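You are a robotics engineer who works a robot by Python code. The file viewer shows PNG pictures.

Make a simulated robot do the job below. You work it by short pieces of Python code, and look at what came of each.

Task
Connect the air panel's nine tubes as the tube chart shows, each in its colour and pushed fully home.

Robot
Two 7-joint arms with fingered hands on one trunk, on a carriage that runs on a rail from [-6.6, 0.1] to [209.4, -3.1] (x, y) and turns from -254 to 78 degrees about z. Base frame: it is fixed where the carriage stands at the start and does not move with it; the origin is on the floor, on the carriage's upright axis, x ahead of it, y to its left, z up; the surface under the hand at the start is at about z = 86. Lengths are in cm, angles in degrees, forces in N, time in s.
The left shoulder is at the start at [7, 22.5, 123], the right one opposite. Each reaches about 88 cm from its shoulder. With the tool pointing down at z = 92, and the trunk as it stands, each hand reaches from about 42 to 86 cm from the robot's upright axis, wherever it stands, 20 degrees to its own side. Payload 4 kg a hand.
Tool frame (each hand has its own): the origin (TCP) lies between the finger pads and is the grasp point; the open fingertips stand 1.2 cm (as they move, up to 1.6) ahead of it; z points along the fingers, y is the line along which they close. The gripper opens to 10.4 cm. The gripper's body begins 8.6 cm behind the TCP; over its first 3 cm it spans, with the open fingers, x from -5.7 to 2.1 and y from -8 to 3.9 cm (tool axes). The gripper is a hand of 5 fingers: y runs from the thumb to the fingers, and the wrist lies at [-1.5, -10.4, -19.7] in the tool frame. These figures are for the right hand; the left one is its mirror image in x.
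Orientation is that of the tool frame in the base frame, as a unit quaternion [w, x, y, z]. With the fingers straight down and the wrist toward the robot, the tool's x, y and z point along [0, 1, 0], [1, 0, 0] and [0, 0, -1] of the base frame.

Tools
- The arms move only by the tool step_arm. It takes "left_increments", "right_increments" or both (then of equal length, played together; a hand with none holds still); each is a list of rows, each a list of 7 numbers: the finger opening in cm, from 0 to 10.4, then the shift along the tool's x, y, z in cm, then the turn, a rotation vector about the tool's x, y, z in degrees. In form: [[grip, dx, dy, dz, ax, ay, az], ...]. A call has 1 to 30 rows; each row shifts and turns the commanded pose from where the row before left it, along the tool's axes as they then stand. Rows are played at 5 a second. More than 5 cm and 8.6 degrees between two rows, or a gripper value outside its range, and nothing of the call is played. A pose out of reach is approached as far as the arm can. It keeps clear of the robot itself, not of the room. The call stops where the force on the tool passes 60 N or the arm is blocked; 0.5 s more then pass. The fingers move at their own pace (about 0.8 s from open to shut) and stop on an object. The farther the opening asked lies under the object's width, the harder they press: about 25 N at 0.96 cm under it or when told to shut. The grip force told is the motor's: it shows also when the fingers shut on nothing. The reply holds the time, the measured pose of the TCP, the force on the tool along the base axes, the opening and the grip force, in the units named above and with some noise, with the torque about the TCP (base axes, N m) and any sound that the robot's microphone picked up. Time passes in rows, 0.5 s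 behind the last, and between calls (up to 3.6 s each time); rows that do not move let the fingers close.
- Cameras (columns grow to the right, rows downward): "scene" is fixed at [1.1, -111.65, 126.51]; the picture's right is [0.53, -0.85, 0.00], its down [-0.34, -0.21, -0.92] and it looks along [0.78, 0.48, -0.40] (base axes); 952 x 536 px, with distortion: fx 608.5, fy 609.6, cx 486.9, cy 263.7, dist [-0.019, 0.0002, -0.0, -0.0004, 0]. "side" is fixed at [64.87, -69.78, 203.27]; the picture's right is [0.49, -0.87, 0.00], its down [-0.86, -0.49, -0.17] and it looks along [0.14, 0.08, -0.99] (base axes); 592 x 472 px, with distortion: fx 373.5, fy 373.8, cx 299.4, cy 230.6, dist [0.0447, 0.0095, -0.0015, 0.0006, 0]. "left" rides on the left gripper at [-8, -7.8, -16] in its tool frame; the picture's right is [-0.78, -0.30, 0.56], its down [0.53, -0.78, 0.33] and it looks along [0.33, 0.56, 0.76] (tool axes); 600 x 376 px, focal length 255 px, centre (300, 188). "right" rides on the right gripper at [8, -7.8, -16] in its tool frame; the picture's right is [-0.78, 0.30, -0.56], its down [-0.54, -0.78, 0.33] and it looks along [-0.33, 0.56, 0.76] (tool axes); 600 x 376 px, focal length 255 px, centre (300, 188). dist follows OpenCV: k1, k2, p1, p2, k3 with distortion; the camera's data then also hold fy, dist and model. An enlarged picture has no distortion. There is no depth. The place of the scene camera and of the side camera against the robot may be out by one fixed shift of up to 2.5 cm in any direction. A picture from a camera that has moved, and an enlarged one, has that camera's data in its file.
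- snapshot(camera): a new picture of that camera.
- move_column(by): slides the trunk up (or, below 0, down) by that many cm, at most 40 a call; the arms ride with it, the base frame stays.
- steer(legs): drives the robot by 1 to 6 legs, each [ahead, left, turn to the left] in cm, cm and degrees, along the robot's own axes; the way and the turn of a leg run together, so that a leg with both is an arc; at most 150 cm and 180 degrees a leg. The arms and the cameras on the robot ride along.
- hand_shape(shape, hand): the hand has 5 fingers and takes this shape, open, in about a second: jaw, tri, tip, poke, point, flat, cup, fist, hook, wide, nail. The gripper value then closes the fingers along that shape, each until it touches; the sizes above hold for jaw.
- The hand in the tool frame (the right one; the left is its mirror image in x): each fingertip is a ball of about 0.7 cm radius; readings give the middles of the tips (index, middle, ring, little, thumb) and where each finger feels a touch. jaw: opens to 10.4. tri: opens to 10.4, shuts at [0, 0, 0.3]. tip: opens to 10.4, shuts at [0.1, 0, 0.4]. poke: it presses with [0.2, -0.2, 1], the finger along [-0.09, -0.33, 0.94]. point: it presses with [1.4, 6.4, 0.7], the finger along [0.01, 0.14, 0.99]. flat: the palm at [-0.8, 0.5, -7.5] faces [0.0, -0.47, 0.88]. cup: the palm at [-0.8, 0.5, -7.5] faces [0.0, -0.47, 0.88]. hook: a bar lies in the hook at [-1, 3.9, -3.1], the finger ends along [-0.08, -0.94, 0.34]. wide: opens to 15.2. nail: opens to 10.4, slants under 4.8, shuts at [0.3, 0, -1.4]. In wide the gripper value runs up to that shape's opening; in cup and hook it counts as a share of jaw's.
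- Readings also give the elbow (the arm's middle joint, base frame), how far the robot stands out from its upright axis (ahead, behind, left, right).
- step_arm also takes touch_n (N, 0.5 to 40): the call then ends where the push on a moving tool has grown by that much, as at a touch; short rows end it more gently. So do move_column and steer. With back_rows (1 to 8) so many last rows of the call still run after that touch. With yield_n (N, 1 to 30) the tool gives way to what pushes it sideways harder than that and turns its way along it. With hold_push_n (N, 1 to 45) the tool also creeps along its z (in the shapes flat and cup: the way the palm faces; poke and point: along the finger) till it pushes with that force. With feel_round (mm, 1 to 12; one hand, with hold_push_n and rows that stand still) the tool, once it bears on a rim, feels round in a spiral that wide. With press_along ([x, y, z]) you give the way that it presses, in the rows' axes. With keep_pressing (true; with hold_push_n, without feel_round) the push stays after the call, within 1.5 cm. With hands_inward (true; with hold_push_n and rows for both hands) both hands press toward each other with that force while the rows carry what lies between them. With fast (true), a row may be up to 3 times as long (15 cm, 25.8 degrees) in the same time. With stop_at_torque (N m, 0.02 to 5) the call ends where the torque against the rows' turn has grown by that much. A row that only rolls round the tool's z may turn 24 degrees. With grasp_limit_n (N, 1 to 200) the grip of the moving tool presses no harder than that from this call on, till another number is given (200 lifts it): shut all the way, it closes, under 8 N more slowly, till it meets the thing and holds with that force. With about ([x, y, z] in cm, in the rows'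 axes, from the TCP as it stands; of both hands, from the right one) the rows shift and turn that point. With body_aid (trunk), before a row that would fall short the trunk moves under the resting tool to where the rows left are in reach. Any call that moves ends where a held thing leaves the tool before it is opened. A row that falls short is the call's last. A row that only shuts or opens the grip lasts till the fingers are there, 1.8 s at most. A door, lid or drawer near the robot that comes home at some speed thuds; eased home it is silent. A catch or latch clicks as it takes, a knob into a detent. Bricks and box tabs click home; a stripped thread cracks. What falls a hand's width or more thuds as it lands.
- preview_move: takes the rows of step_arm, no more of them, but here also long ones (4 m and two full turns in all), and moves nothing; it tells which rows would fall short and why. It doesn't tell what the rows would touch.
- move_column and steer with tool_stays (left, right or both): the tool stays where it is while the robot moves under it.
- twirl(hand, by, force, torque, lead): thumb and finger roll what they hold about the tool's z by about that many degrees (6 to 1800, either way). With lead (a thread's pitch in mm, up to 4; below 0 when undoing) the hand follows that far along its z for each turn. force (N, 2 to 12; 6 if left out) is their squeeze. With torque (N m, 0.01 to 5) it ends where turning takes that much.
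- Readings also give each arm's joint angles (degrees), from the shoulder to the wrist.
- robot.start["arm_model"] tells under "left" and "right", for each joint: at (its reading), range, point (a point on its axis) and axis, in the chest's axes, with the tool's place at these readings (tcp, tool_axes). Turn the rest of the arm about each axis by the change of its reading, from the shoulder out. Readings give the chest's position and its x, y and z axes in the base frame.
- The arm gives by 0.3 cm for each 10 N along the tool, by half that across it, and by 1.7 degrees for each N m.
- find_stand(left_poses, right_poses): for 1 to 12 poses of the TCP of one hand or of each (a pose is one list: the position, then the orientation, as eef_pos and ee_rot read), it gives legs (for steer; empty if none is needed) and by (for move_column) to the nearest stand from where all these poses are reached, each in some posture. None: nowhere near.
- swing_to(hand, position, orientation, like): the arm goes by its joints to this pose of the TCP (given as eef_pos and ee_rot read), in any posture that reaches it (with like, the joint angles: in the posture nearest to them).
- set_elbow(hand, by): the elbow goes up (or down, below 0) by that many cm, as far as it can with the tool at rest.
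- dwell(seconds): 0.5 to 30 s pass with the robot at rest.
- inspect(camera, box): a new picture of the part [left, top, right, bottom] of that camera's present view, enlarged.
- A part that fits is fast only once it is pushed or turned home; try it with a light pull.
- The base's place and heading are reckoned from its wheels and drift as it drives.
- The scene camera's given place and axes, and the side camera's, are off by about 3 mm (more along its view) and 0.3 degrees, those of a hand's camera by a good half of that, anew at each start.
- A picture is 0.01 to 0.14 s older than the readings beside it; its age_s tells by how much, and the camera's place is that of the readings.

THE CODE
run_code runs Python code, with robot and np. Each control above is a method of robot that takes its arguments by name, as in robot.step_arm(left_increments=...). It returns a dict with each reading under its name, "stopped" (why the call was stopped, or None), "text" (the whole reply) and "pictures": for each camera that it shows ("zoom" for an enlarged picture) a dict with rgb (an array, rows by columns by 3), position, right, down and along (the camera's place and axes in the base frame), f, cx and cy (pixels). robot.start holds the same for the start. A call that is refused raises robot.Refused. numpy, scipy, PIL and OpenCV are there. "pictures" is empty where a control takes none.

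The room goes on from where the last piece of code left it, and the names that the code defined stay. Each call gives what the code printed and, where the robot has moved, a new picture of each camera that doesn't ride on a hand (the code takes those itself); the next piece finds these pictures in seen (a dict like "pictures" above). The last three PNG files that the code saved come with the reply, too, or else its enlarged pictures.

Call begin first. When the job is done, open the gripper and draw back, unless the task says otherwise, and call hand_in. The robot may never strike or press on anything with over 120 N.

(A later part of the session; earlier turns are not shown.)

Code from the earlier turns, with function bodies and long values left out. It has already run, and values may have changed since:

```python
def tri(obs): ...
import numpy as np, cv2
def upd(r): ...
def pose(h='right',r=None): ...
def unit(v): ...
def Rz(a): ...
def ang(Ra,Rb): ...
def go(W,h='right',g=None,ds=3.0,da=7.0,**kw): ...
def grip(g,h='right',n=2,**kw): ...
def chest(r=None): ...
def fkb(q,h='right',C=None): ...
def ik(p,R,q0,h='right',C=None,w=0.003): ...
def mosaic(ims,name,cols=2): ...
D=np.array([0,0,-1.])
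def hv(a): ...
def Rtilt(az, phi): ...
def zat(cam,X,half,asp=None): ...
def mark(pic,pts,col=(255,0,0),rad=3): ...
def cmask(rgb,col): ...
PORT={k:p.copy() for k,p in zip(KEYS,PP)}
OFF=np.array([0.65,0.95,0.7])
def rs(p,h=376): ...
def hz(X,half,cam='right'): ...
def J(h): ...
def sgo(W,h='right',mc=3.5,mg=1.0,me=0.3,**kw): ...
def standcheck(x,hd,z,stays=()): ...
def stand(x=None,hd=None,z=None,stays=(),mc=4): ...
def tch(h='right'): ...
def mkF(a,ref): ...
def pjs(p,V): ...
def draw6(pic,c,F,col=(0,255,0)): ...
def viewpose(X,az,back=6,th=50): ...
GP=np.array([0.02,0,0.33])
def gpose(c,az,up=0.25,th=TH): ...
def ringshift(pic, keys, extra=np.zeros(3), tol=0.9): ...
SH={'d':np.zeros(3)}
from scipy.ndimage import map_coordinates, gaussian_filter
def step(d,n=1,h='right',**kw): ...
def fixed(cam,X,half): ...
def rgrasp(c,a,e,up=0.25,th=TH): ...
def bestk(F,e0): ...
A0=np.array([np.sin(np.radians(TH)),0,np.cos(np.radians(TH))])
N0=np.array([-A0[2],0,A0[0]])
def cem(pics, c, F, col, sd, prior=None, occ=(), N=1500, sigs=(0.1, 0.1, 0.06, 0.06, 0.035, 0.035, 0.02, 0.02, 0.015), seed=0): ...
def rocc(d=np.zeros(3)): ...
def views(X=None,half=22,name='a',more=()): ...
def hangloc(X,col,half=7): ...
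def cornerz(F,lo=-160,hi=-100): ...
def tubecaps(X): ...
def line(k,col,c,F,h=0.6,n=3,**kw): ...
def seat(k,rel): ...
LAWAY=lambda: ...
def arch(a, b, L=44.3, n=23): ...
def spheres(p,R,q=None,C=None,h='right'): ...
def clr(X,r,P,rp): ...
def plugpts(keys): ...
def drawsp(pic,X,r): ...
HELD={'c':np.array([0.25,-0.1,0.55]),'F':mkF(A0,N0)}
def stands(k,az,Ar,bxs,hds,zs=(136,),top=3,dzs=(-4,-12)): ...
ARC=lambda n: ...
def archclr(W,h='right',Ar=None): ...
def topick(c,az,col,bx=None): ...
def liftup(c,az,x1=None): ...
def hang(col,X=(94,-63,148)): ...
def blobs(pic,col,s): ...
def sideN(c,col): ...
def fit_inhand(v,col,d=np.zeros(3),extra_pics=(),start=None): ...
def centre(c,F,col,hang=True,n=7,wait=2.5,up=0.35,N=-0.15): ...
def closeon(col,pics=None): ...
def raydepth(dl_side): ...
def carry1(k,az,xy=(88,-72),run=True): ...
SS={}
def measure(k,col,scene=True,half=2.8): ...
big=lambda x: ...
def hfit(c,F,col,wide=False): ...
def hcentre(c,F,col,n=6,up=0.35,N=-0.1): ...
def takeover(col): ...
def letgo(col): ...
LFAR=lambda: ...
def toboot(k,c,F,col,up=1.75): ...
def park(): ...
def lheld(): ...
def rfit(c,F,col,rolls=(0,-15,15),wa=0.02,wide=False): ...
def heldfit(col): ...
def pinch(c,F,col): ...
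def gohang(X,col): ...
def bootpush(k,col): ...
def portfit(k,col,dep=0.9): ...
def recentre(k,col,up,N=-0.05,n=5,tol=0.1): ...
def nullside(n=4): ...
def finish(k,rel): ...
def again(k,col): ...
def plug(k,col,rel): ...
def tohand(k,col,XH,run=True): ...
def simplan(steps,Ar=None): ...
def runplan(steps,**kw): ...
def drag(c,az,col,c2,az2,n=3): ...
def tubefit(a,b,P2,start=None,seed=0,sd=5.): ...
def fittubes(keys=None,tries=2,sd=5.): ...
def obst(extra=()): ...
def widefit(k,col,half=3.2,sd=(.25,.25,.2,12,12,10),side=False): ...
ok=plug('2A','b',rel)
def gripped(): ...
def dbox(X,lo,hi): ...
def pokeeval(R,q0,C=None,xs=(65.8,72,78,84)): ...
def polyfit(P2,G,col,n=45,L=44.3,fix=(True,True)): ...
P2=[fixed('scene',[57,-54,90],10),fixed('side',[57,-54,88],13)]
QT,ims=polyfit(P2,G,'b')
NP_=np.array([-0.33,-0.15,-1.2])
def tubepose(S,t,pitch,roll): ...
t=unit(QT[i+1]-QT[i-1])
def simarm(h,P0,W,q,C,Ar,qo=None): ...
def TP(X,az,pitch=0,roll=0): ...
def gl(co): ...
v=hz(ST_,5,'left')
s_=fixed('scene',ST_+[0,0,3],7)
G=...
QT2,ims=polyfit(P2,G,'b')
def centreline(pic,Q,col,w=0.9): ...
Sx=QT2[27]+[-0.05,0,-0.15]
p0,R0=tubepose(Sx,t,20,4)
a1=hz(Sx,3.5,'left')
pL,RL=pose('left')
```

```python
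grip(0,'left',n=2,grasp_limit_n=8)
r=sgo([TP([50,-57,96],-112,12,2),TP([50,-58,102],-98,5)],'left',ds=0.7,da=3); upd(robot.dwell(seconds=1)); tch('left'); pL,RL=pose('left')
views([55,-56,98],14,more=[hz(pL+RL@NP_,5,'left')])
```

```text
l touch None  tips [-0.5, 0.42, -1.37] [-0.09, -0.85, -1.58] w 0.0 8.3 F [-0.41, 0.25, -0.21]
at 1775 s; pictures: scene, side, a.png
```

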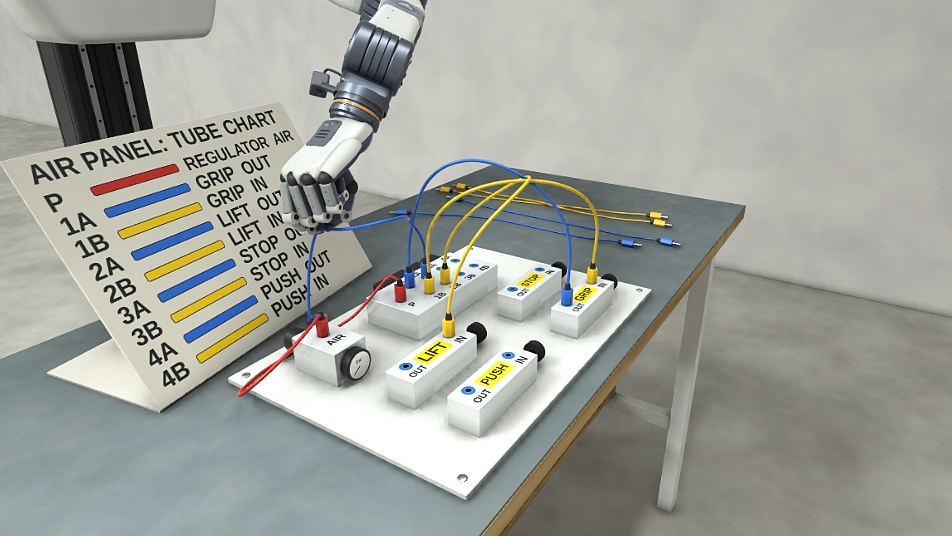

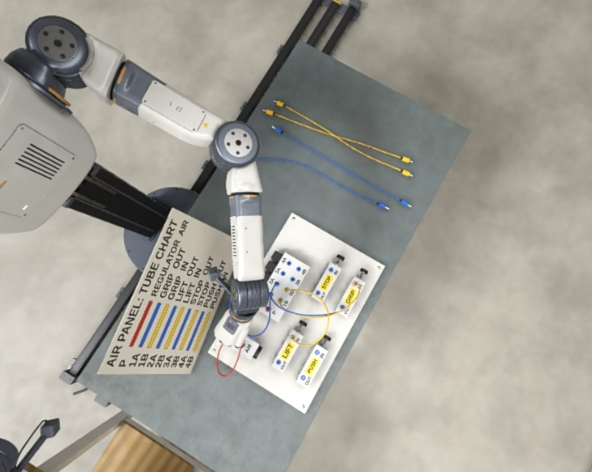

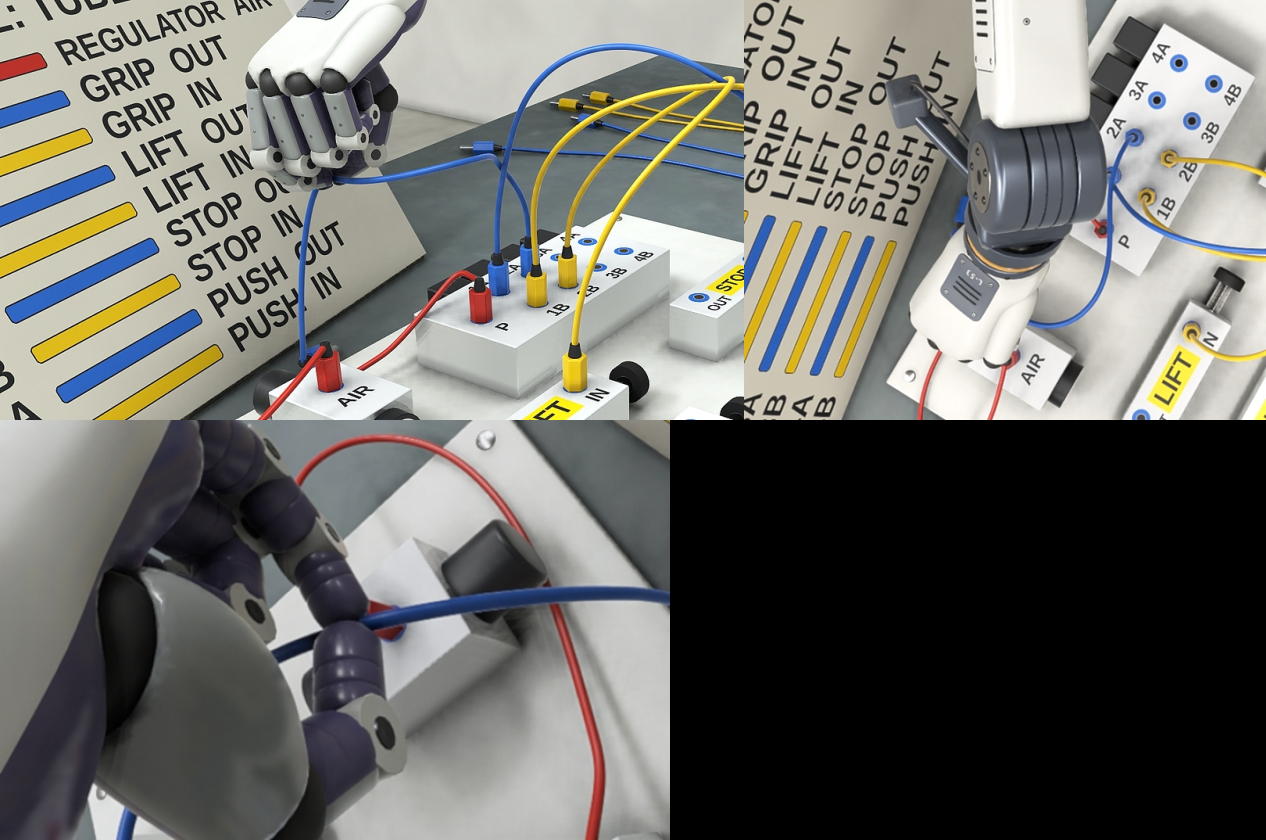

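```python
r=sgo([TP([51,-58,106],-85,3),TP([52,-58,109.5],-55),TP([53,-60,112],-15)],'left',ds=0.7,da=3); upd(robot.dwell(seconds=3)); tch('left'); pL,RL=pose('left')
views([53,-58,103],14,more=[hz(pL+RL@NP_+[-3,0,-8],8,'left')])
```

```text
l touch None  tips [-0.5, 0.42, -1.37] [-0.09, -0.85, -1.58] w 0.0 8.2 F [0.0, -0.06, -0.12]
at 1785 s; pictures: scene, side, a.png
```

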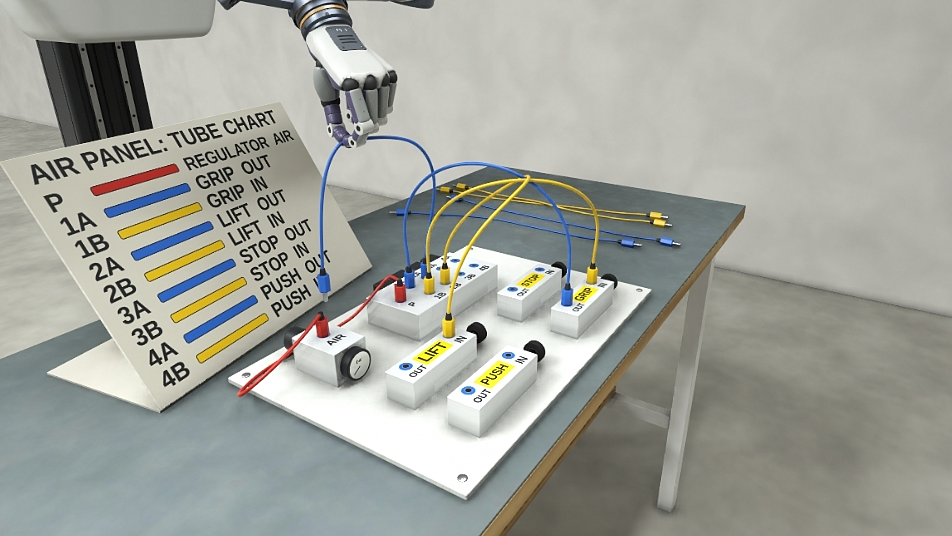

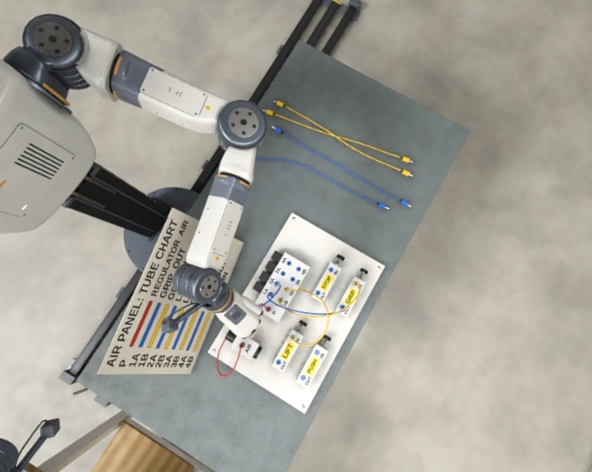

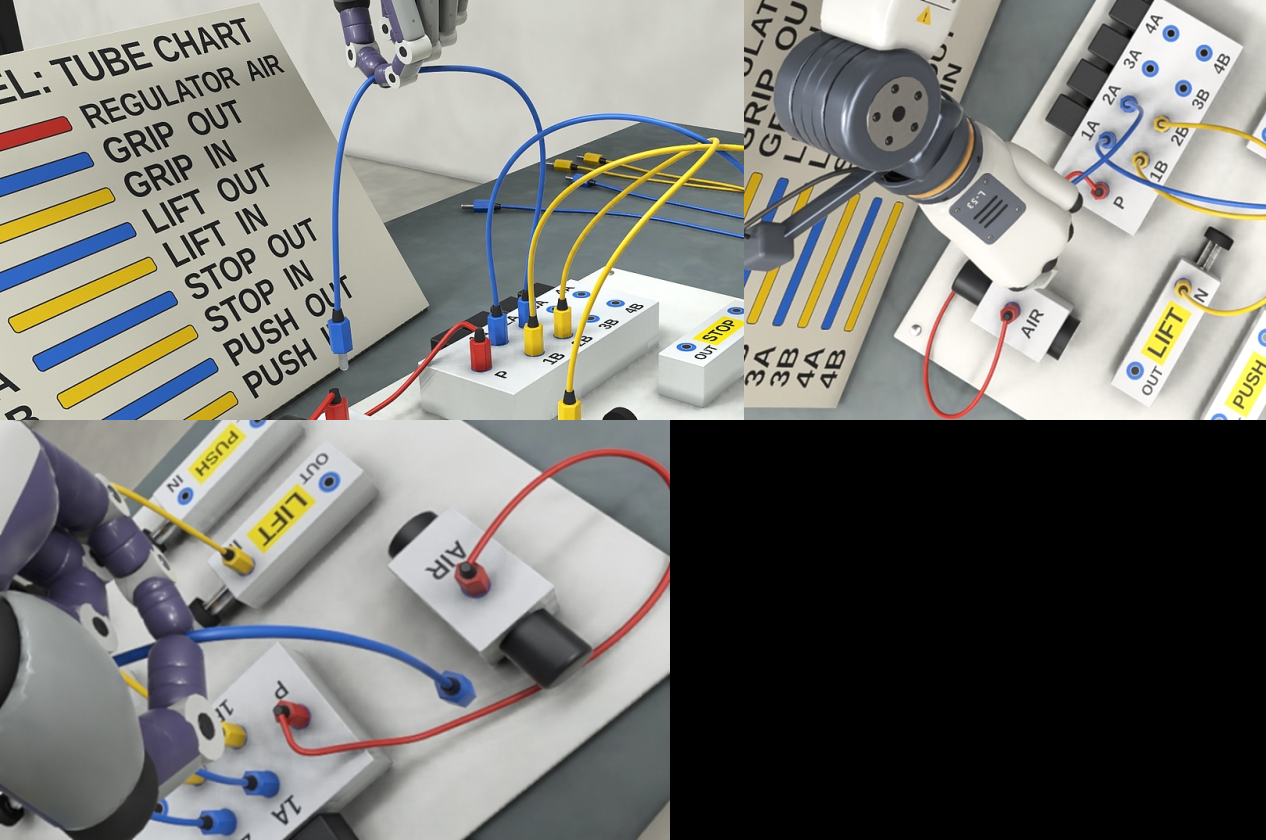

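```python
TL=TP([53,-66,113],15,-12)
print('tangent',-TL[1][:,0],'root dist',np.linalg.norm(np.array([53,-66,113])-PORT['2A']-[0,0,3]))
X=np.array([46.3,-68,97.3])
for bx,hd in ((52,-62),(52,-70),(46,-65),(58,-65)):
    print('== stand',bx,hd,standcheck(bx,hd,140,stays=('left',)))
    C=(np.array([bx,-0.0148*bx,140]),Rz(hd)); qL,_=ik(*pose('left'),J('left'),'left',C); qL=simarm('left',pose('left'),[TL],qL,C,obst())
    P,T_,_=fkb(J('right'),'right',C)
    for az in (-100,-130): simarm('right',(P,T_),[(X+[-8,6,14],Rtilt(az,50)),viewpose(X,az,7),gpose(X,az)],J('right'),C,obst(),qL)
```

```text
tangent [-0.94 -0.25  0.21] root dist 22.723882140987133
== stand 52 -62 {'chart': np.float64(14.6), 'err': np.float64(0.0), 'gap': np.float64(1.9), 'low': np.float64(117.0)}
l {'chart': 14.8, 'body': 14.1, 'arch': 5.4, 'plugs': 16.4, 'box': 19.2, 'gap': 99.0, 'q6': 58.1, 'jm': 3.0, 'err': -0.8} [77, -20, -90, 52, 47, -58, 73]
r {'chart': 4.1, 'body': 3.8, 'arch': 17.1, 'plugs': 16.5, 'box': 19.1, 'gap': 2.2, 'q6': 28.3, 'jm': 15.6, 'err': -0.0} [66, 94, -98, 128, -3, -28, 25]
r {'chart': 1.3, 'body': 1.0, 'arch': 6.7, 'plugs': 7.4, 'box': 10.4, 'gap': 6.7, 'q6': 30.7, 'jm': 17.2, 'err': -0.0} [59, 72, -101, 118, -16, -42, 38]
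r {'chart': 1.9, 'body': 1.6, 'arch': 5.9, 'plugs': 4.8, 'box': 6.2, 'gap': 7.5, 'q6': 32.4, 'jm': 30.0, 'err': -0.0} [55, 66, -99, 102, -23, -32, 46]
r {'chart': 5.5, 'body': 5.3, 'arch': 16.1, 'plugs': 16.7, 'box': 19.1, 'gap': 1.3, 'q6': 71.8, 'jm': 12.9, 'err': -0.0} [64, 79, -95, 131, 3, -72, 38]
r {'chart': 4.2, 'body': 4.1, 'arch': 2.4, 'plugs': 8.3, 'box': 10.5, 'gap': 3.7, 'q6': 73.5, 'jm': 14.7, 'err': -0.0} [59, 53, -96, 112, -1, -79, 44]
r {'chart': 4.4, 'body': 4.3, 'arch': 2.2, 'plugs': 4.2, 'box': 5.9, 'gap': 4.8, 'q6': 67.2, 'jm': 34.2, 'err': -0.0} [57, 54, -98, 101, -5, -67, 48]
== stand 52 -70 {'chart': np.float64(14.9), 'err': np.float64(0.0), 'gap': np.float64(7.2), 'low': np.float64(117.0)}
l {'chart': 15.2, 'body': 14.5, 'arch': 5.4, 'plugs': 16.4, 'box': 19.2, 'gap': 99.0, 'q6': 63.7, 'jm': 12.6, 'err': -0.0} [73, -10, -82, 60, 40, -67, 75]
r {'chart': 4.1, 'body': 3.8, 'arch': 17.1, 'plugs': 16.5, 'box': 19.1, 'gap': 7.3, 'q6': 30.0, 'jm': 18.2, 'err': -0.0} [66, 81, -94, 124, 7, -30, 14]
r {'chart': 1.3, 'body': 1.0, 'arch': 6.7, 'plugs': 7.4, 'box': 10.4, 'gap': 6.5, 'q6': 31.7, 'jm': 21.3, 'err': -0.0} [56, 61, -93, 113, -8, -40, 26]
r {'chart': 1.9, 'body': 1.6, 'arch': 5.9, 'plugs': 4.8, 'box': 6.2, 'gap': 7.5, 'q6': 28.9, 'jm': 34.8, 'err': -0.0} [53, 56, -91, 97, -13, -29, 30]
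r {'chart': 5.5, 'body': 5.3, 'arch': 16.1, 'plugs': 16.7, 'box': 19.1, 'gap': 5.1, 'q6': 72.0, 'jm': 17.8, 'err': -0.0} [66, 67, -93, 126, 6, -72, 33]
r {'chart': 4.2, 'body': 4.1, 'arch': 2.4, 'plugs': 8.3, 'box': 10.5, 'gap': 3.8, 'q6': 73.3, 'jm': 19.8, 'err': -0.0} [60, 43, -95, 106, 0, -77, 39]
r {'chart': 4.4, 'body': 4.3, 'arch': 2.2, 'plugs': 4.2, 'box': 5.9, 'gap': 5.0, 'q6': 64.8, 'jm': 40.1, 'err': -0.0} [58, 44, -96, 95, -4, -65, 42]
== stand 46 -65 {'chart': np.float64(14.6), 'err': np.float64(0.0), 'gap': np.float64(8.8), 'low': np.float64(117.0)}
l {'chart': 14.2, 'body': 13.5, 'arch': 5.4, 'plugs': 16.4, 'box': 19.2, 'gap': 99.0, 'q6': 60.5, 'jm': 13.4, 'err': -0.0} [74, -10, -82, 59, 43, -63, 68]
r {'chart': 4.1, 'body': 3.8, 'arch': 17.1, 'plugs': 16.5, 'box': 19.1, 'gap': 7.4, 'q6': 39.2, 'jm': 16.5, 'err': -0.0} [65, 79, -94, 127, 4, -39, 20]
r {'chart': 1.3, 'body': 1.0, 'arch': 6.7, 'plugs': 7.4, 'box': 10.4, 'gap': 6.5, 'q6': 40.8, 'jm': 18.8, 'err': -0.0} [57, 58, -94, 113, -8, -47, 29]
r {'chart': 1.9, 'body': 1.6, 'arch': 5.9, 'plugs': 4.8, 'box': 6.2, 'gap': 7.5, 'q6': 35.9, 'jm': 34.4, 'err': -0.0} [54, 54, -93, 98, -12, -36, 33]
r {'chart': 5.5, 'body': 5.3, 'arch': 16.1, 'plugs': 16.7, 'box': 19.1, 'gap': 5.1, 'q6': 77.7, 'jm': 17.6, 'err': -0.0} [66, 63, -93, 126, 6, -80, 36]
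r {'chart': 4.2, 'body': 4.1, 'arch': 2.4, 'plugs': 8.3, 'box': 10.5, 'gap': 3.8, 'q6': 81.1, 'jm': 20.0, 'err': -0.0} [61, 39, -95, 104, 2, -82, 41]
r {'chart': 4.4, 'body': 4.3, 'arch': 2.2, 'plugs': 4.2, 'box': 5.9, 'gap': 5.0, 'q6': 69.9, 'jm': 36.1, 'err': -0.0} [58, 41, -96, 94, -2, -70, 44]
== stand 58 -65 {'chart': np.float64(14.9), 'err': np.float64(0.0), 'gap': np.float64(0.2), 'low': np.float64(117.0)}
l {'chart': 15.7, 'body': 15.0, 'arch': 5.4, 'plugs': 16.4, 'box': 19.2, 'gap': 99.0, 'q6': 58.3, 'jm': 3.0, 'err': -2.2} [76, -20, -90, 55, 43, -58, 80]
r {'chart': 4.1, 'body': 3.8, 'arch': 17.1, 'plugs': 16.5, 'box': 19.1, 'gap': 0.7, 'q6': 18.0, 'jm': 17.9, 'err': -0.0} [69, 98, -101, 124, -2, -18, 22]
r {'chart': 1.3, 'body': 1.0, 'arch': 6.7, 'plugs': 7.4, 'box': 10.4, 'gap': 7.2, 'q6': 20.5, 'jm': 20.5, 'err': -0.0} [63, 76, -106, 117, -22, -34, 42]
r {'chart': 1.9, 'body': 1.6, 'arch': 5.9, 'plugs': 4.8, 'box': 6.2, 'gap': 7.7, 'q6': 26.5, 'jm': 31.0, 'err': -0.0} [58, 70, -103, 100, -31, -26, 53]
r {'chart': 5.5, 'body': 5.3, 'arch': 16.1, 'plugs': 16.7, 'box': 19.1, 'gap': 0.2, 'q6': 61.9, 'jm': 13.8, 'err': -0.0} [64, 86, -96, 130, 2, -62, 37]
r {'chart': 4.2, 'body': 4.1, 'arch': 2.4, 'plugs': 8.3, 'box': 10.5, 'gap': 3.8, 'q6': 64.1, 'jm': 15.2, 'err': -0.0} [59, 59, -98, 115, -4, -74, 44]
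r {'chart': 4.4, 'body': 4.3, 'arch': 2.2, 'plugs': 4.2, 'box': 5.9, 'gap': 4.8, 'q6': 61.4, 'jm': 32.1, 'err': -0.0} [56, 59, -99, 102, -8, -61, 48]
at 1785 s; pictures: none, as the robot has not moved
```

```python
r=sgo([TP([54,-60.5,113.5],-5,-10)],'left',ds=0.5,da=2); print(stand(48,-68,140,stays=('left',)))
r=sgo([TP([54,-64,113.3],10,-12),TP([53,-67.5,112.7],22,-12)],'left',ds=0.5,da=2); upd(robot.dwell(seconds=3)); tch('left')
Y,P_=hangloc(np.array([47,-70,97.]),'b',5); print(Y)
views([53,-66,103],14,more=[rs(p) for p in P_])
```

```text
{'chart': np.float64(14.9), 'err': np.float64(0.0), 'gap': np.float64(11.2), 'low': np.float64(117.8)}
   l touch None  tips [-0.5, 0.42, -1.37] [-0.09, -0.85, -1.58] w 0.0 7.5 F [0.15, -0.32, -0.08]
[ 48.56 -66.92  95.42]
at 1805 s; pictures: scene, side, a.png
```

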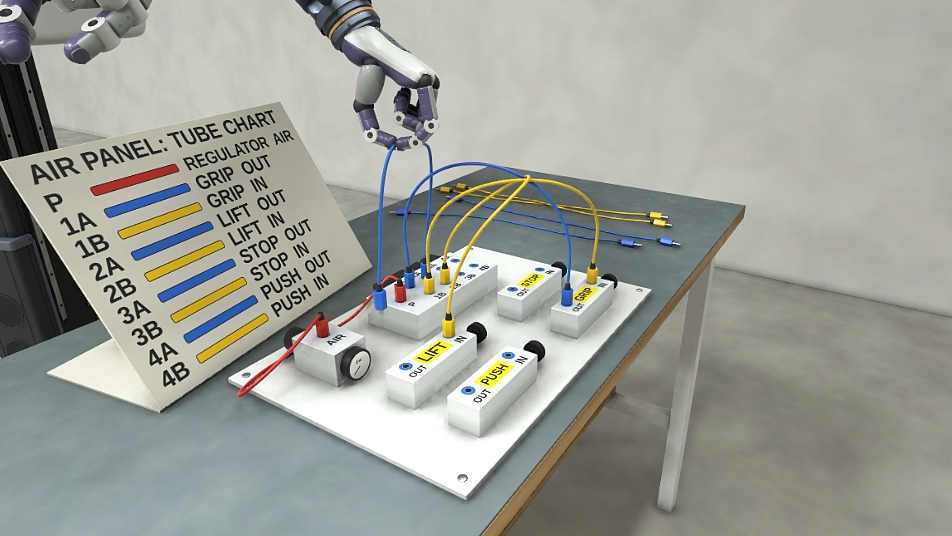

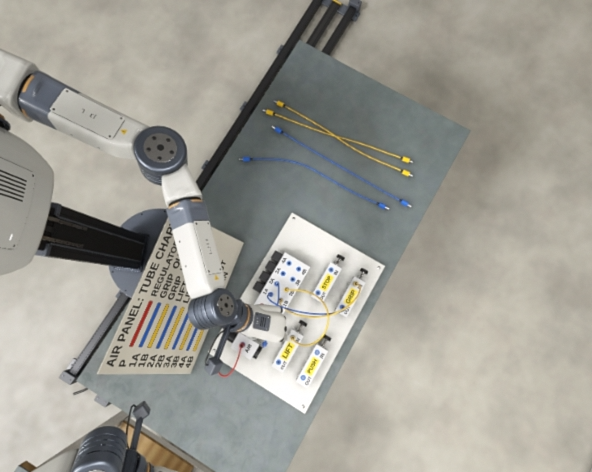

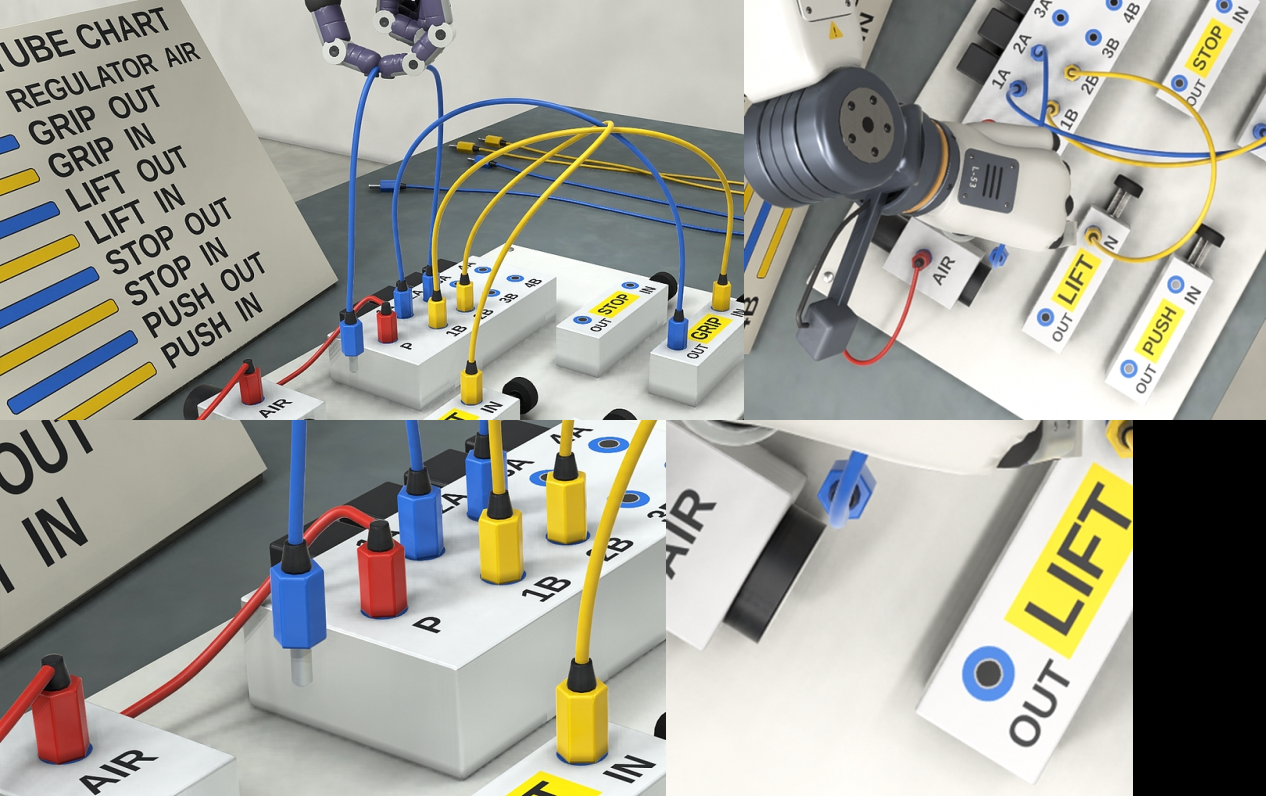

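```python
r=sgo([TP([50.8,-70.8,112.2],22,-12)],'left',ds=0.35,da=2,touch_n=2); upd(robot.dwell(seconds=3)); tch('left')
Y,P_=hangloc(np.array([46.5,-70.5,95.]),'b',5); print(Y)
P2=[fixed('scene',Y,3),fixed('side',Y,3)]
c,F,sc=cem(P2,Y,mkF(D,hv(-125)),'b',[.2,.2,.2,4,4,20],None,(),sigs=(0.2,0.15,0.1,0.1,0.06,0.06,0.035,0.035,0.02,0.02)); az=cornerz(F,-155,-95); print(c,F[:,2],az,sc)
views([53,-66,103],14,more=[rs(draw6(p,c,F)) for p in P2])
C=chest(); 
for a_ in (az,): simarm('right',pose(),[(c+[-8,6,16],Rtilt(a_,50)),viewpose(c,a_,7),gpose(c,a_)],J('right'),C,obst(),J('left'))
```

```text
l touch None  tips [-0.5, 0.42, -1.37] [-0.09, -0.85, -1.58] w 0.0 7.8 F [0.02, -0.07, 0.01]
[ 47.21 -72.73  99.94]
[ 47.27 -72.76 100.22] [-0.18 -0.02 -0.98] -144.4410296448276 [[0.1, 0.12, 0.11], [0.44, None, None]]
r {'chart': 14.4, 'body': 14.3, 'arch': 16.7, 'plugs': 22.0, 'box': 24.1, 'gap': -0.4, 'q6': 79.0, 'jm': 24.3, 'err': -0.0} [74, 53, -88, 115, 18, -91, 34]
r {'chart': 13.2, 'body': 11.8, 'arch': 0.2, 'plugs': 11.3, 'box': 14.1, 'gap': -3.3, 'q6': 86.0, 'jm': 24.2, 'err': -0.0} [67, 28, -92, 87, 11, -86, 40]
r {'chart': 11.4, 'body': 10.7, 'arch': -0.1, 'plugs': 7.7, 'box': 10.4, 'gap': 0.1, 'q6': 75.8, 'jm': 31.5, 'err': -0.0} [64, 31, -94, 80, 8, -76, 43]
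at 1814 s; pictures: scene, side, a.png
```

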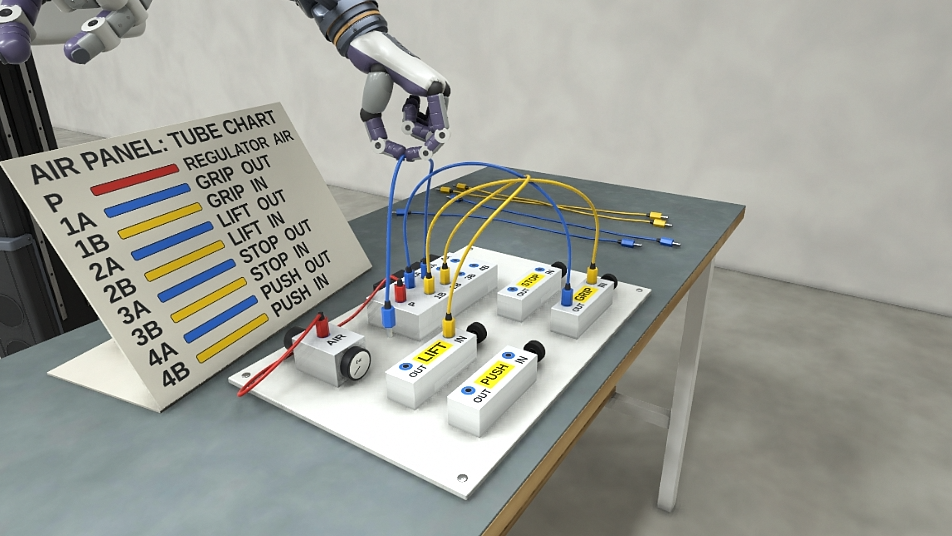

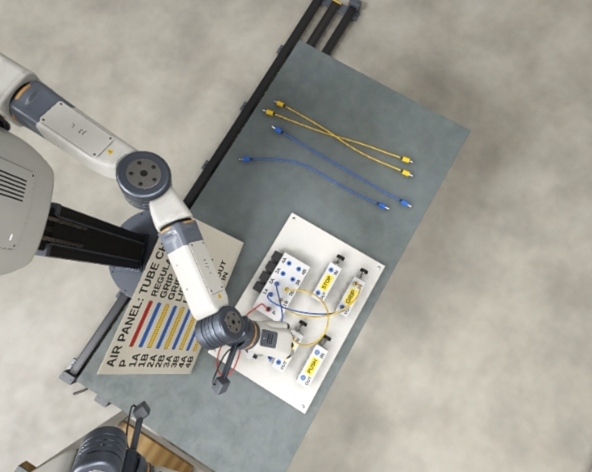

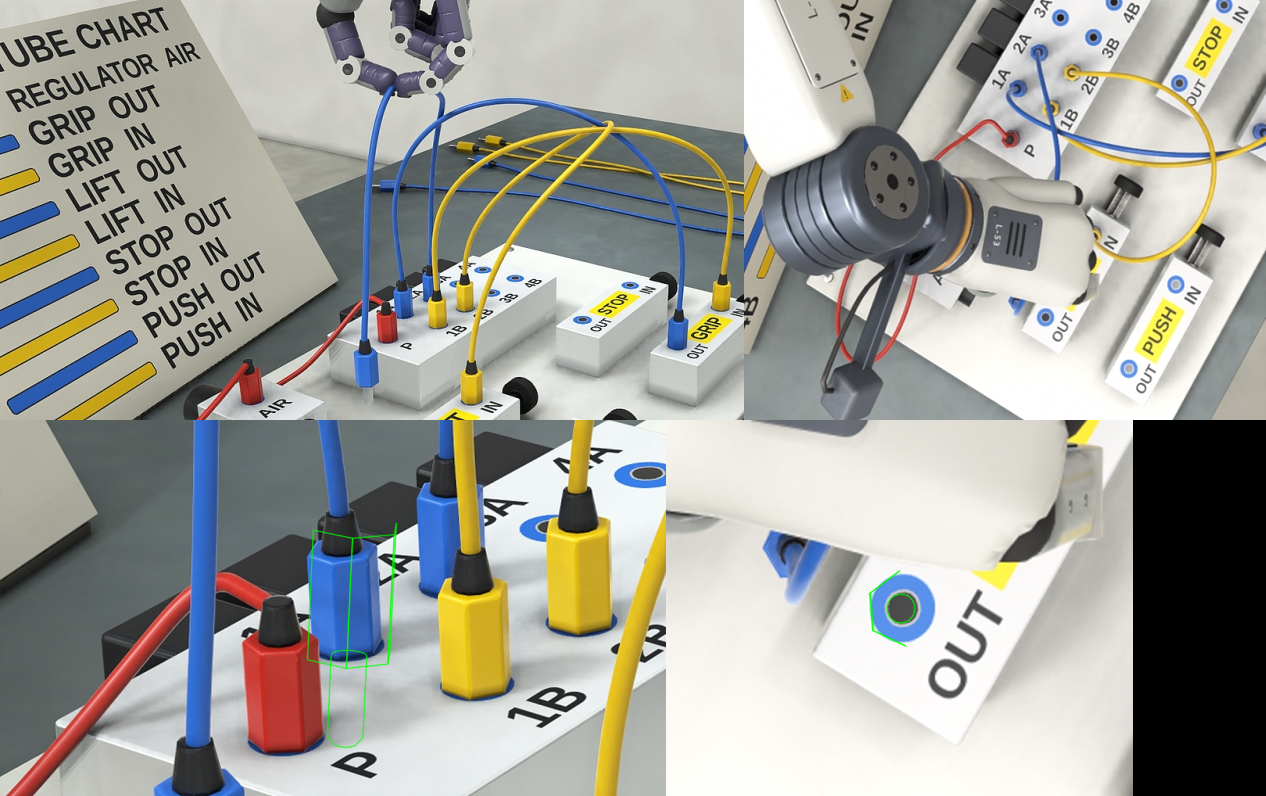

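```python
Y=np.array([46.5,-69.9,95.]); s_=fixed('scene',Y,3); l_=hz(Y,3,'left')
b1=min(blobs(s_,'b',s_['f']/((Y-s_['position'])@s_['along'])),key=lambda b:np.linalg.norm(b-pjs(s_,Y)[0])); b2=min(blobs(l_,'b',l_['f']/((Y-l_['position'])@l_['along'])),key=lambda b:np.linalg.norm(b-pjs(l_,Y)[0]))
Y,e=tri([(s_,*b1),(l_,*b2)]); print(Y,e)
c,F,sc=cem([s_,l_],Y,mkF(D,hv(-125)),'b',[.15,.15,.15,4,4,20],None,(),sigs=(0.2,0.15,0.1,0.1,0.06,0.06,0.035,0.035,0.02,0.02)); az=cornerz(F,-150,-90); print(c,F[:,2],az,sc)
mosaic([rs(draw6(s_,c,F)),draw6(l_,c,F)],'a')
for a_ in (az,-115): simarm('right',pose(),[(c+[-12,6,12],Rtilt(a_,50)),viewpose(c,a_,6),gpose(c,a_)],J('right'),chest(),obst(),J('left'))
```

```text
[ 45.93 -70.71  95.48] [0.22837016332767712, 0.2283701633276536]
[ 45.87 -70.46  95.56] [ 0.  0. -1.] -120.84168227241955 [[0.84, 0.43, 0.45], [0.14, None, None]]
r {'chart': 4.3, 'body': 4.1, 'arch': 18.1, 'plugs': 15.4, 'box': 16.4, 'gap': 8.2, 'q6': 55.4, 'jm': 22.1, 'err': -0.0} [62, 72, -95, 120, -1, -55, 33]
r {'chart': 4.1, 'body': 3.9, 'arch': 2.6, 'plugs': 6.3, 'box': 8.1, 'gap': 6.4, 'q6': 57.1, 'jm': 25.4, 'err': -0.0} [59, 43, -95, 101, -3, -64, 36]
r {'chart': 4.4, 'body': 4.2, 'arch': 3.2, 'plugs': 3.8, 'box': 5.4, 'gap': 7.1, 'q6': 53.6, 'jm': 46.2, 'err': -0.0} [57, 43, -95, 89, -7, -54, 40]
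r {'chart': 3.9, 'body': 3.7, 'arch': 18.5, 'plugs': 15.3, 'box': 16.4, 'gap': 8.4, 'q6': 47.5, 'jm': 21.9, 'err': -0.0} [62, 74, -95, 120, -2, -47, 31]
r {'chart': 3.5, 'body': 3.3, 'arch': 3.5, 'plugs': 6.1, 'box': 8.1, 'gap': 6.8, 'q6': 49.6, 'jm': 25.7, 'err': -0.0} [58, 47, -95, 102, -5, -58, 34]
r {'chart': 3.8, 'body': 3.6, 'arch': 3.8, 'plugs': 4.0, 'box': 5.5, 'gap': 7.5, 'q6': 47.1, 'jm': 44.6, 'err': -0.0} [56, 45, -95, 90, -9, -47, 38]
at 1814 s; pictures: a.png
```

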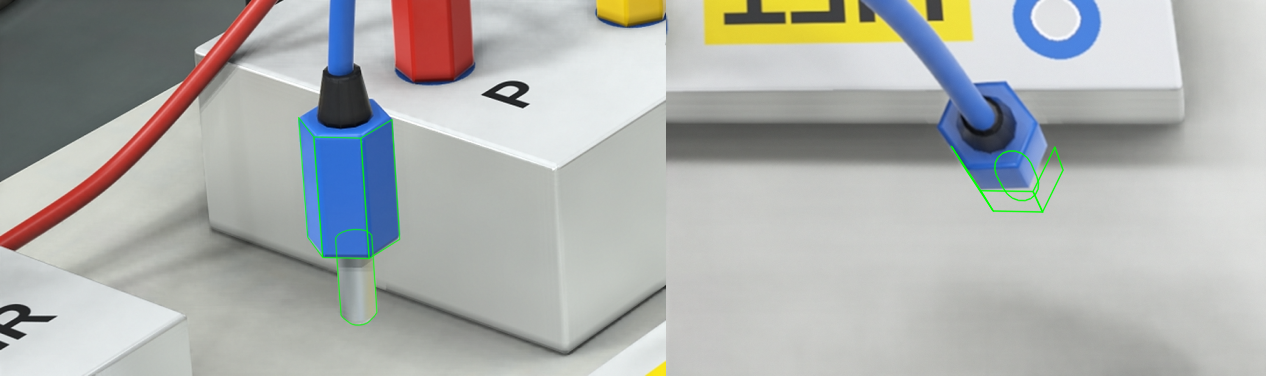

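```python
az=-121; W=[(c+[-12,6,12],Rtilt(az,50)),viewpose(c,az,6)]
r=sgo(W,g=2.6,ds=2,touch_n=6); upd(robot.dwell(seconds=1.5))
c,F,e=rfit(c,mkF(D,hv(az)),'b'); az=cornerz(F,az-30,az+30); print(c,F[:,2],az,e)
mosaic([draw6(hz(c,2.8),c,F),rs(fixed('scene',c+[0,0,8],14))],'a')
```

```text
edge fit [[0.77, 0.61, 0.5], [0.15, None, None]] 0.025
[ 46.44 -70.28  95.31] [-0.   -0.01 -1.  ] -114.55816437079801 -1
at 1831 s; pictures: scene, side, c.png, a.png
```

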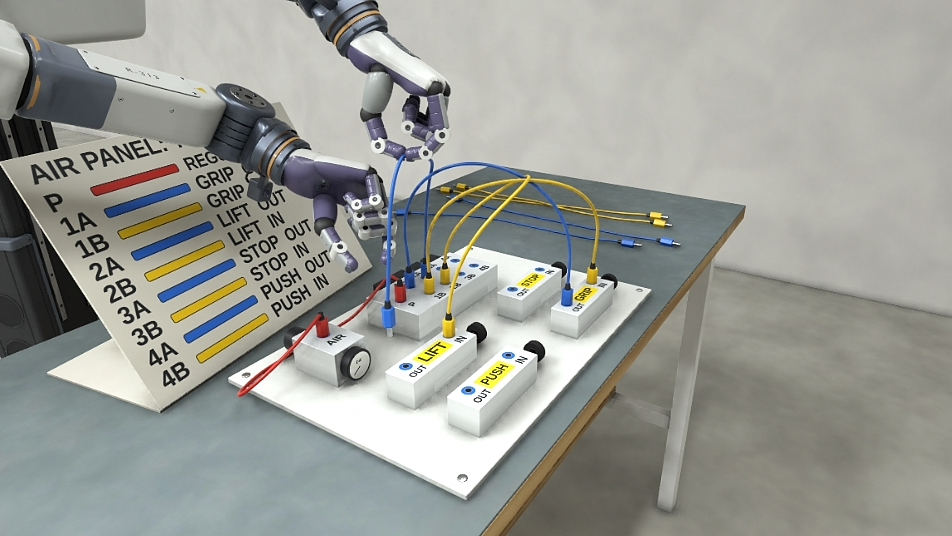

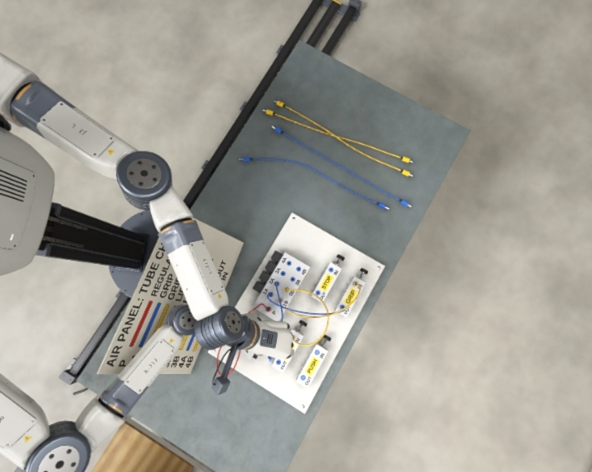

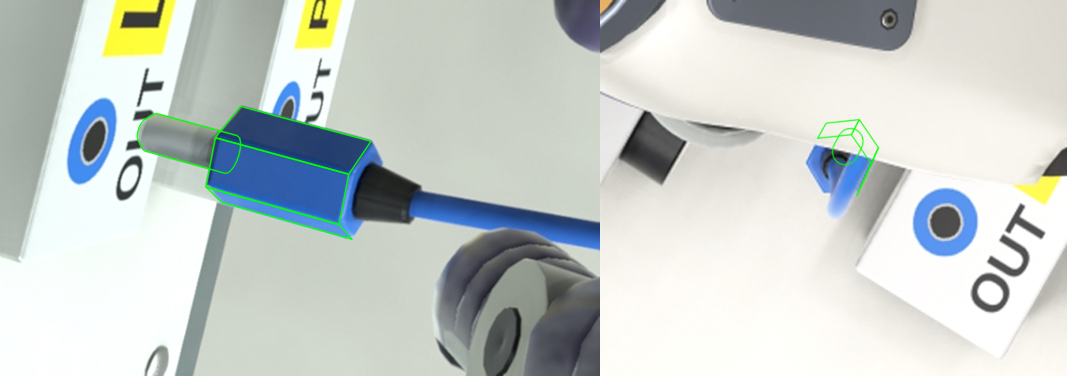

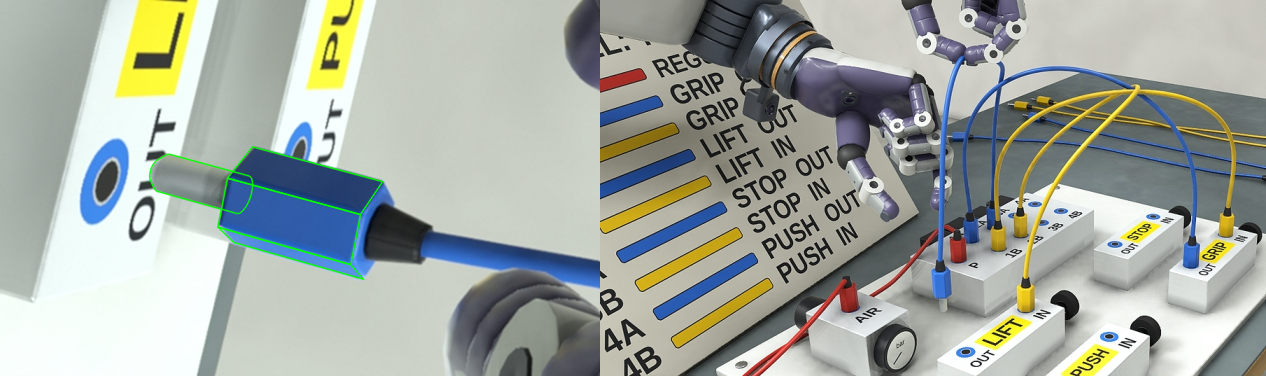

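```python
src='''
def pfit(c,F,col,k,sd=(.2,.2,.15,2,2,8)):
    d=SH['d']; v=hz((c+PORT[k]-d)/2,3.6); q,used=ringshift(v,[k],d)
    if q is not None: d=q['shift']; SH['d']=d
    v=hz(c,2.8); v['position']=v['position']+d; s=zat('scene',c+d-OFF,2.8); s['position']=s['position']+SS[k]
    c2,F2,sc=cem([v,s],c+d,F,col,list(sd),None,rocc(d),sigs=(0.2,0.15,0.1,0.1,0.06,0.06,0.035,0.035,0.02,0.02))
    return c2-d,F2,sc,[draw6(v,c2,F2),rs(draw6(s,c2,F2))]
def pcentre(c,F,col,k,n=6,up=0.35,N=-0.12):
    want=GP+A0*up+N0*N+[0,0.03,0]
    for i in range(n):
        upd(robot.dwell(seconds=1.2)); p,R=pose(); c,F,sc,ims=pfit(c,F,col,k,(.12,.12,.12,2,2,5)); er=R.T@(c-p)-want; T=rgrasp(c,F[:,2],bestk(F,R@N0)); da=ang(R,T[1])
        print('  centre: along',round(er@A0,2),'y',round(er[1],2),'N',round(er@N0,2),'turn',round(da,1),sc,SH['d'])
        if abs(er@A0)<0.13 and abs(er[1])<0.15 and abs(er@N0)<0.1 and da<4: return c,F,ims
        if da>=4: go([(c-T[1]@want,T[1])],ds=0.5,da=2)
        else: step(R@er*(0.85 if np.linalg.norm(er)>0.35 else 0.55),n=3)
    raise RuntimeError('not centred')
'''
open('lib9.py','a').write(src); exec(src)
SH['d']=np.zeros(3)
c,F,sc,ims=pfit(c,F,'b','LO',(.4,.4,.2,2,2,8)); az=cornerz(F,-145,-85); print(c,F[:,2],az,sc,SH['d'])
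p,R=gpose(c,az,up=0.35); r=sgo([(p-R[:,2]*2.6,R)],ds=0.7,da=3,mc=3); upd(robot.dwell(seconds=1))
c,F,sc,ims2=pfit(c,F,'b','LO'); az=cornerz(F,-145,-85); print(c,F[:,2],az,sc,SH['d'])
mosaic(ims+ims2,'a')
```

```text
[ 46.44 -70.26  95.33] [-0. -0. -1.] -115.95861878535874 [[0.74, 0.6, 0.43], [0.84, 0.5, 0.47]] [-0.28 -0.04  0.01]
[ 46.32 -70.48  95.36] [-0.01 -0.01 -1.  ] -115.0578039798797 [[0.76, 0.51, 0.42], [0.85, 0.54, 0.43]] [-0.15  0.19 -0.01]
at 1834 s; pictures: scene, side, a.png
```

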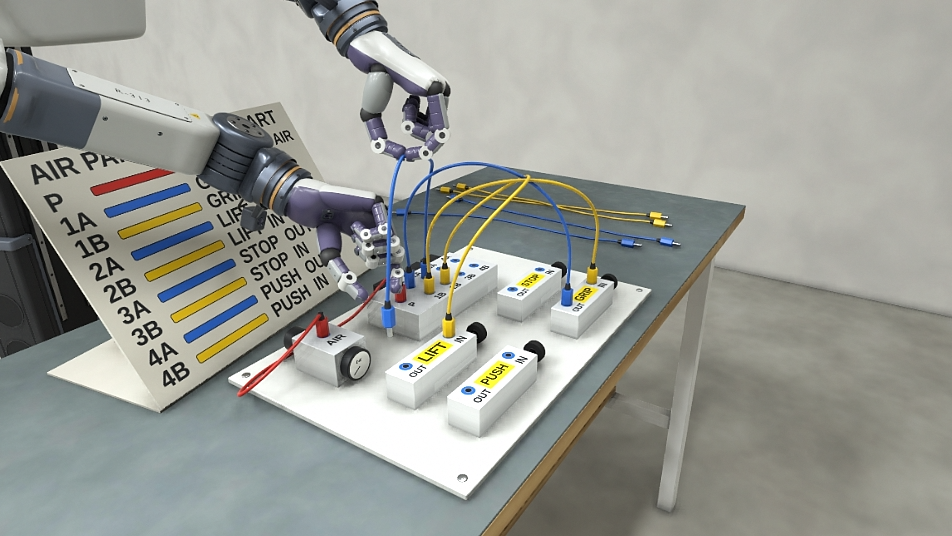

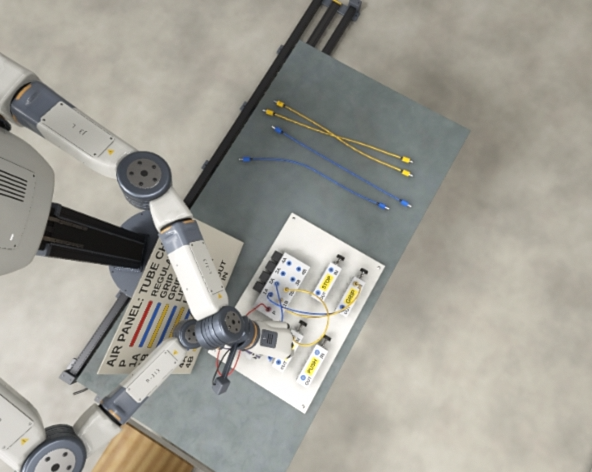

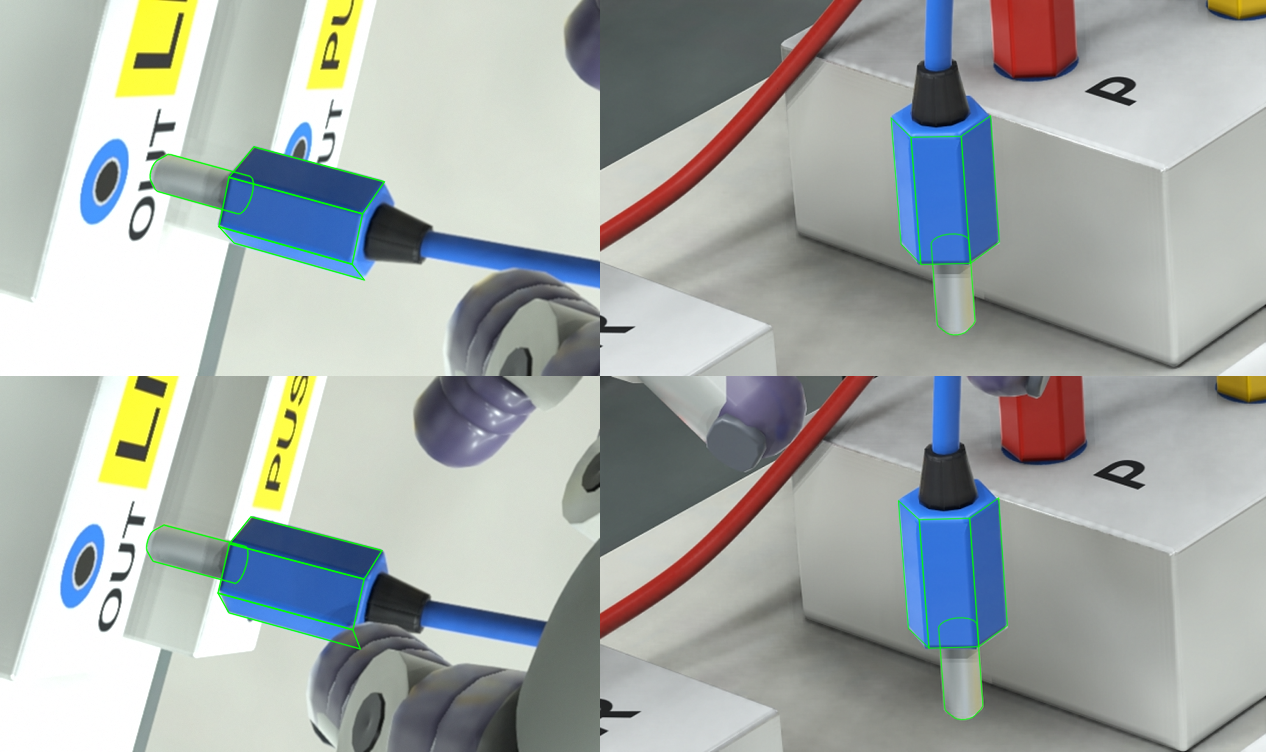

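```python
p,R=gpose(c,az,up=0.35); p=p+R@N0*0.12; r=sgo([(p-R[:,2]*1.3,R),(p,R)],ds=0.5,da=2,mc=3)
c,F,ims=pcentre(c,F,'b','LO')
ok=closeon('b')
if ok:
    upd(robot.dwell(seconds=0.5)); c,F,sc,ims2=pfit(c,F,'b','LO',(.15,.15,.15,5,5,5)); p,R=pose(); HELD['c'],HELD['F']=R.T@(c-p),R.T@F; print(HELD,sc); ims=ims+ims2
mosaic(ims,'a')
```

```text
centre: along 0.01 y 0.12 N -0.29 turn 5.9 [[0.78, 0.5, 0.46], [0.65, 0.57, 0.49]] [-0.3  -0.12  0.02]
  centre: along -0.18 y 0.14 N 0.28 turn 9.6 [[0.65, 0.47, 0.55], [0.89, 0.51, 0.45]] [-0.32  0.34 -0.03]
  centre: along -0.01 y -0.03 N 0.12 turn 3.0 [[0.76, 0.5, 0.55], [0.84, 0.5, 0.4]] [-0.14  0.17 -0.02]
  centre: along -0.01 y 0.01 N 0.25 turn 1.6 [[0.69, 0.5, 0.56], [0.86, 0.49, 0.41]] [-0.19  0.43 -0.04]
  centre: along 0.07 y -0.14 N -0.18 turn 4.5 [[0.79, 0.49, 0.47], [0.75, 0.55, 0.46]] [-0.24  0.2  -0.02]
  centre: along 0.13 y 0.05 N 0.08 turn 3.6 [[0.69, 0.52, 0.57], [0.86, 0.53, 0.47]] [-0.14  0.39 -0.03]
Traceback (most recent call last):
  File "code248", line 2, in <module>
    c,F,ims=pcentre(c,F,'b','LO')
            ~~~~~~~^^^^^^^^^^^^^^
RuntimeError: not centred
at 1850 s; pictures: scene, side, 2344_zoom.png, 2345_zoom.png, 2346_zoom.png
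```

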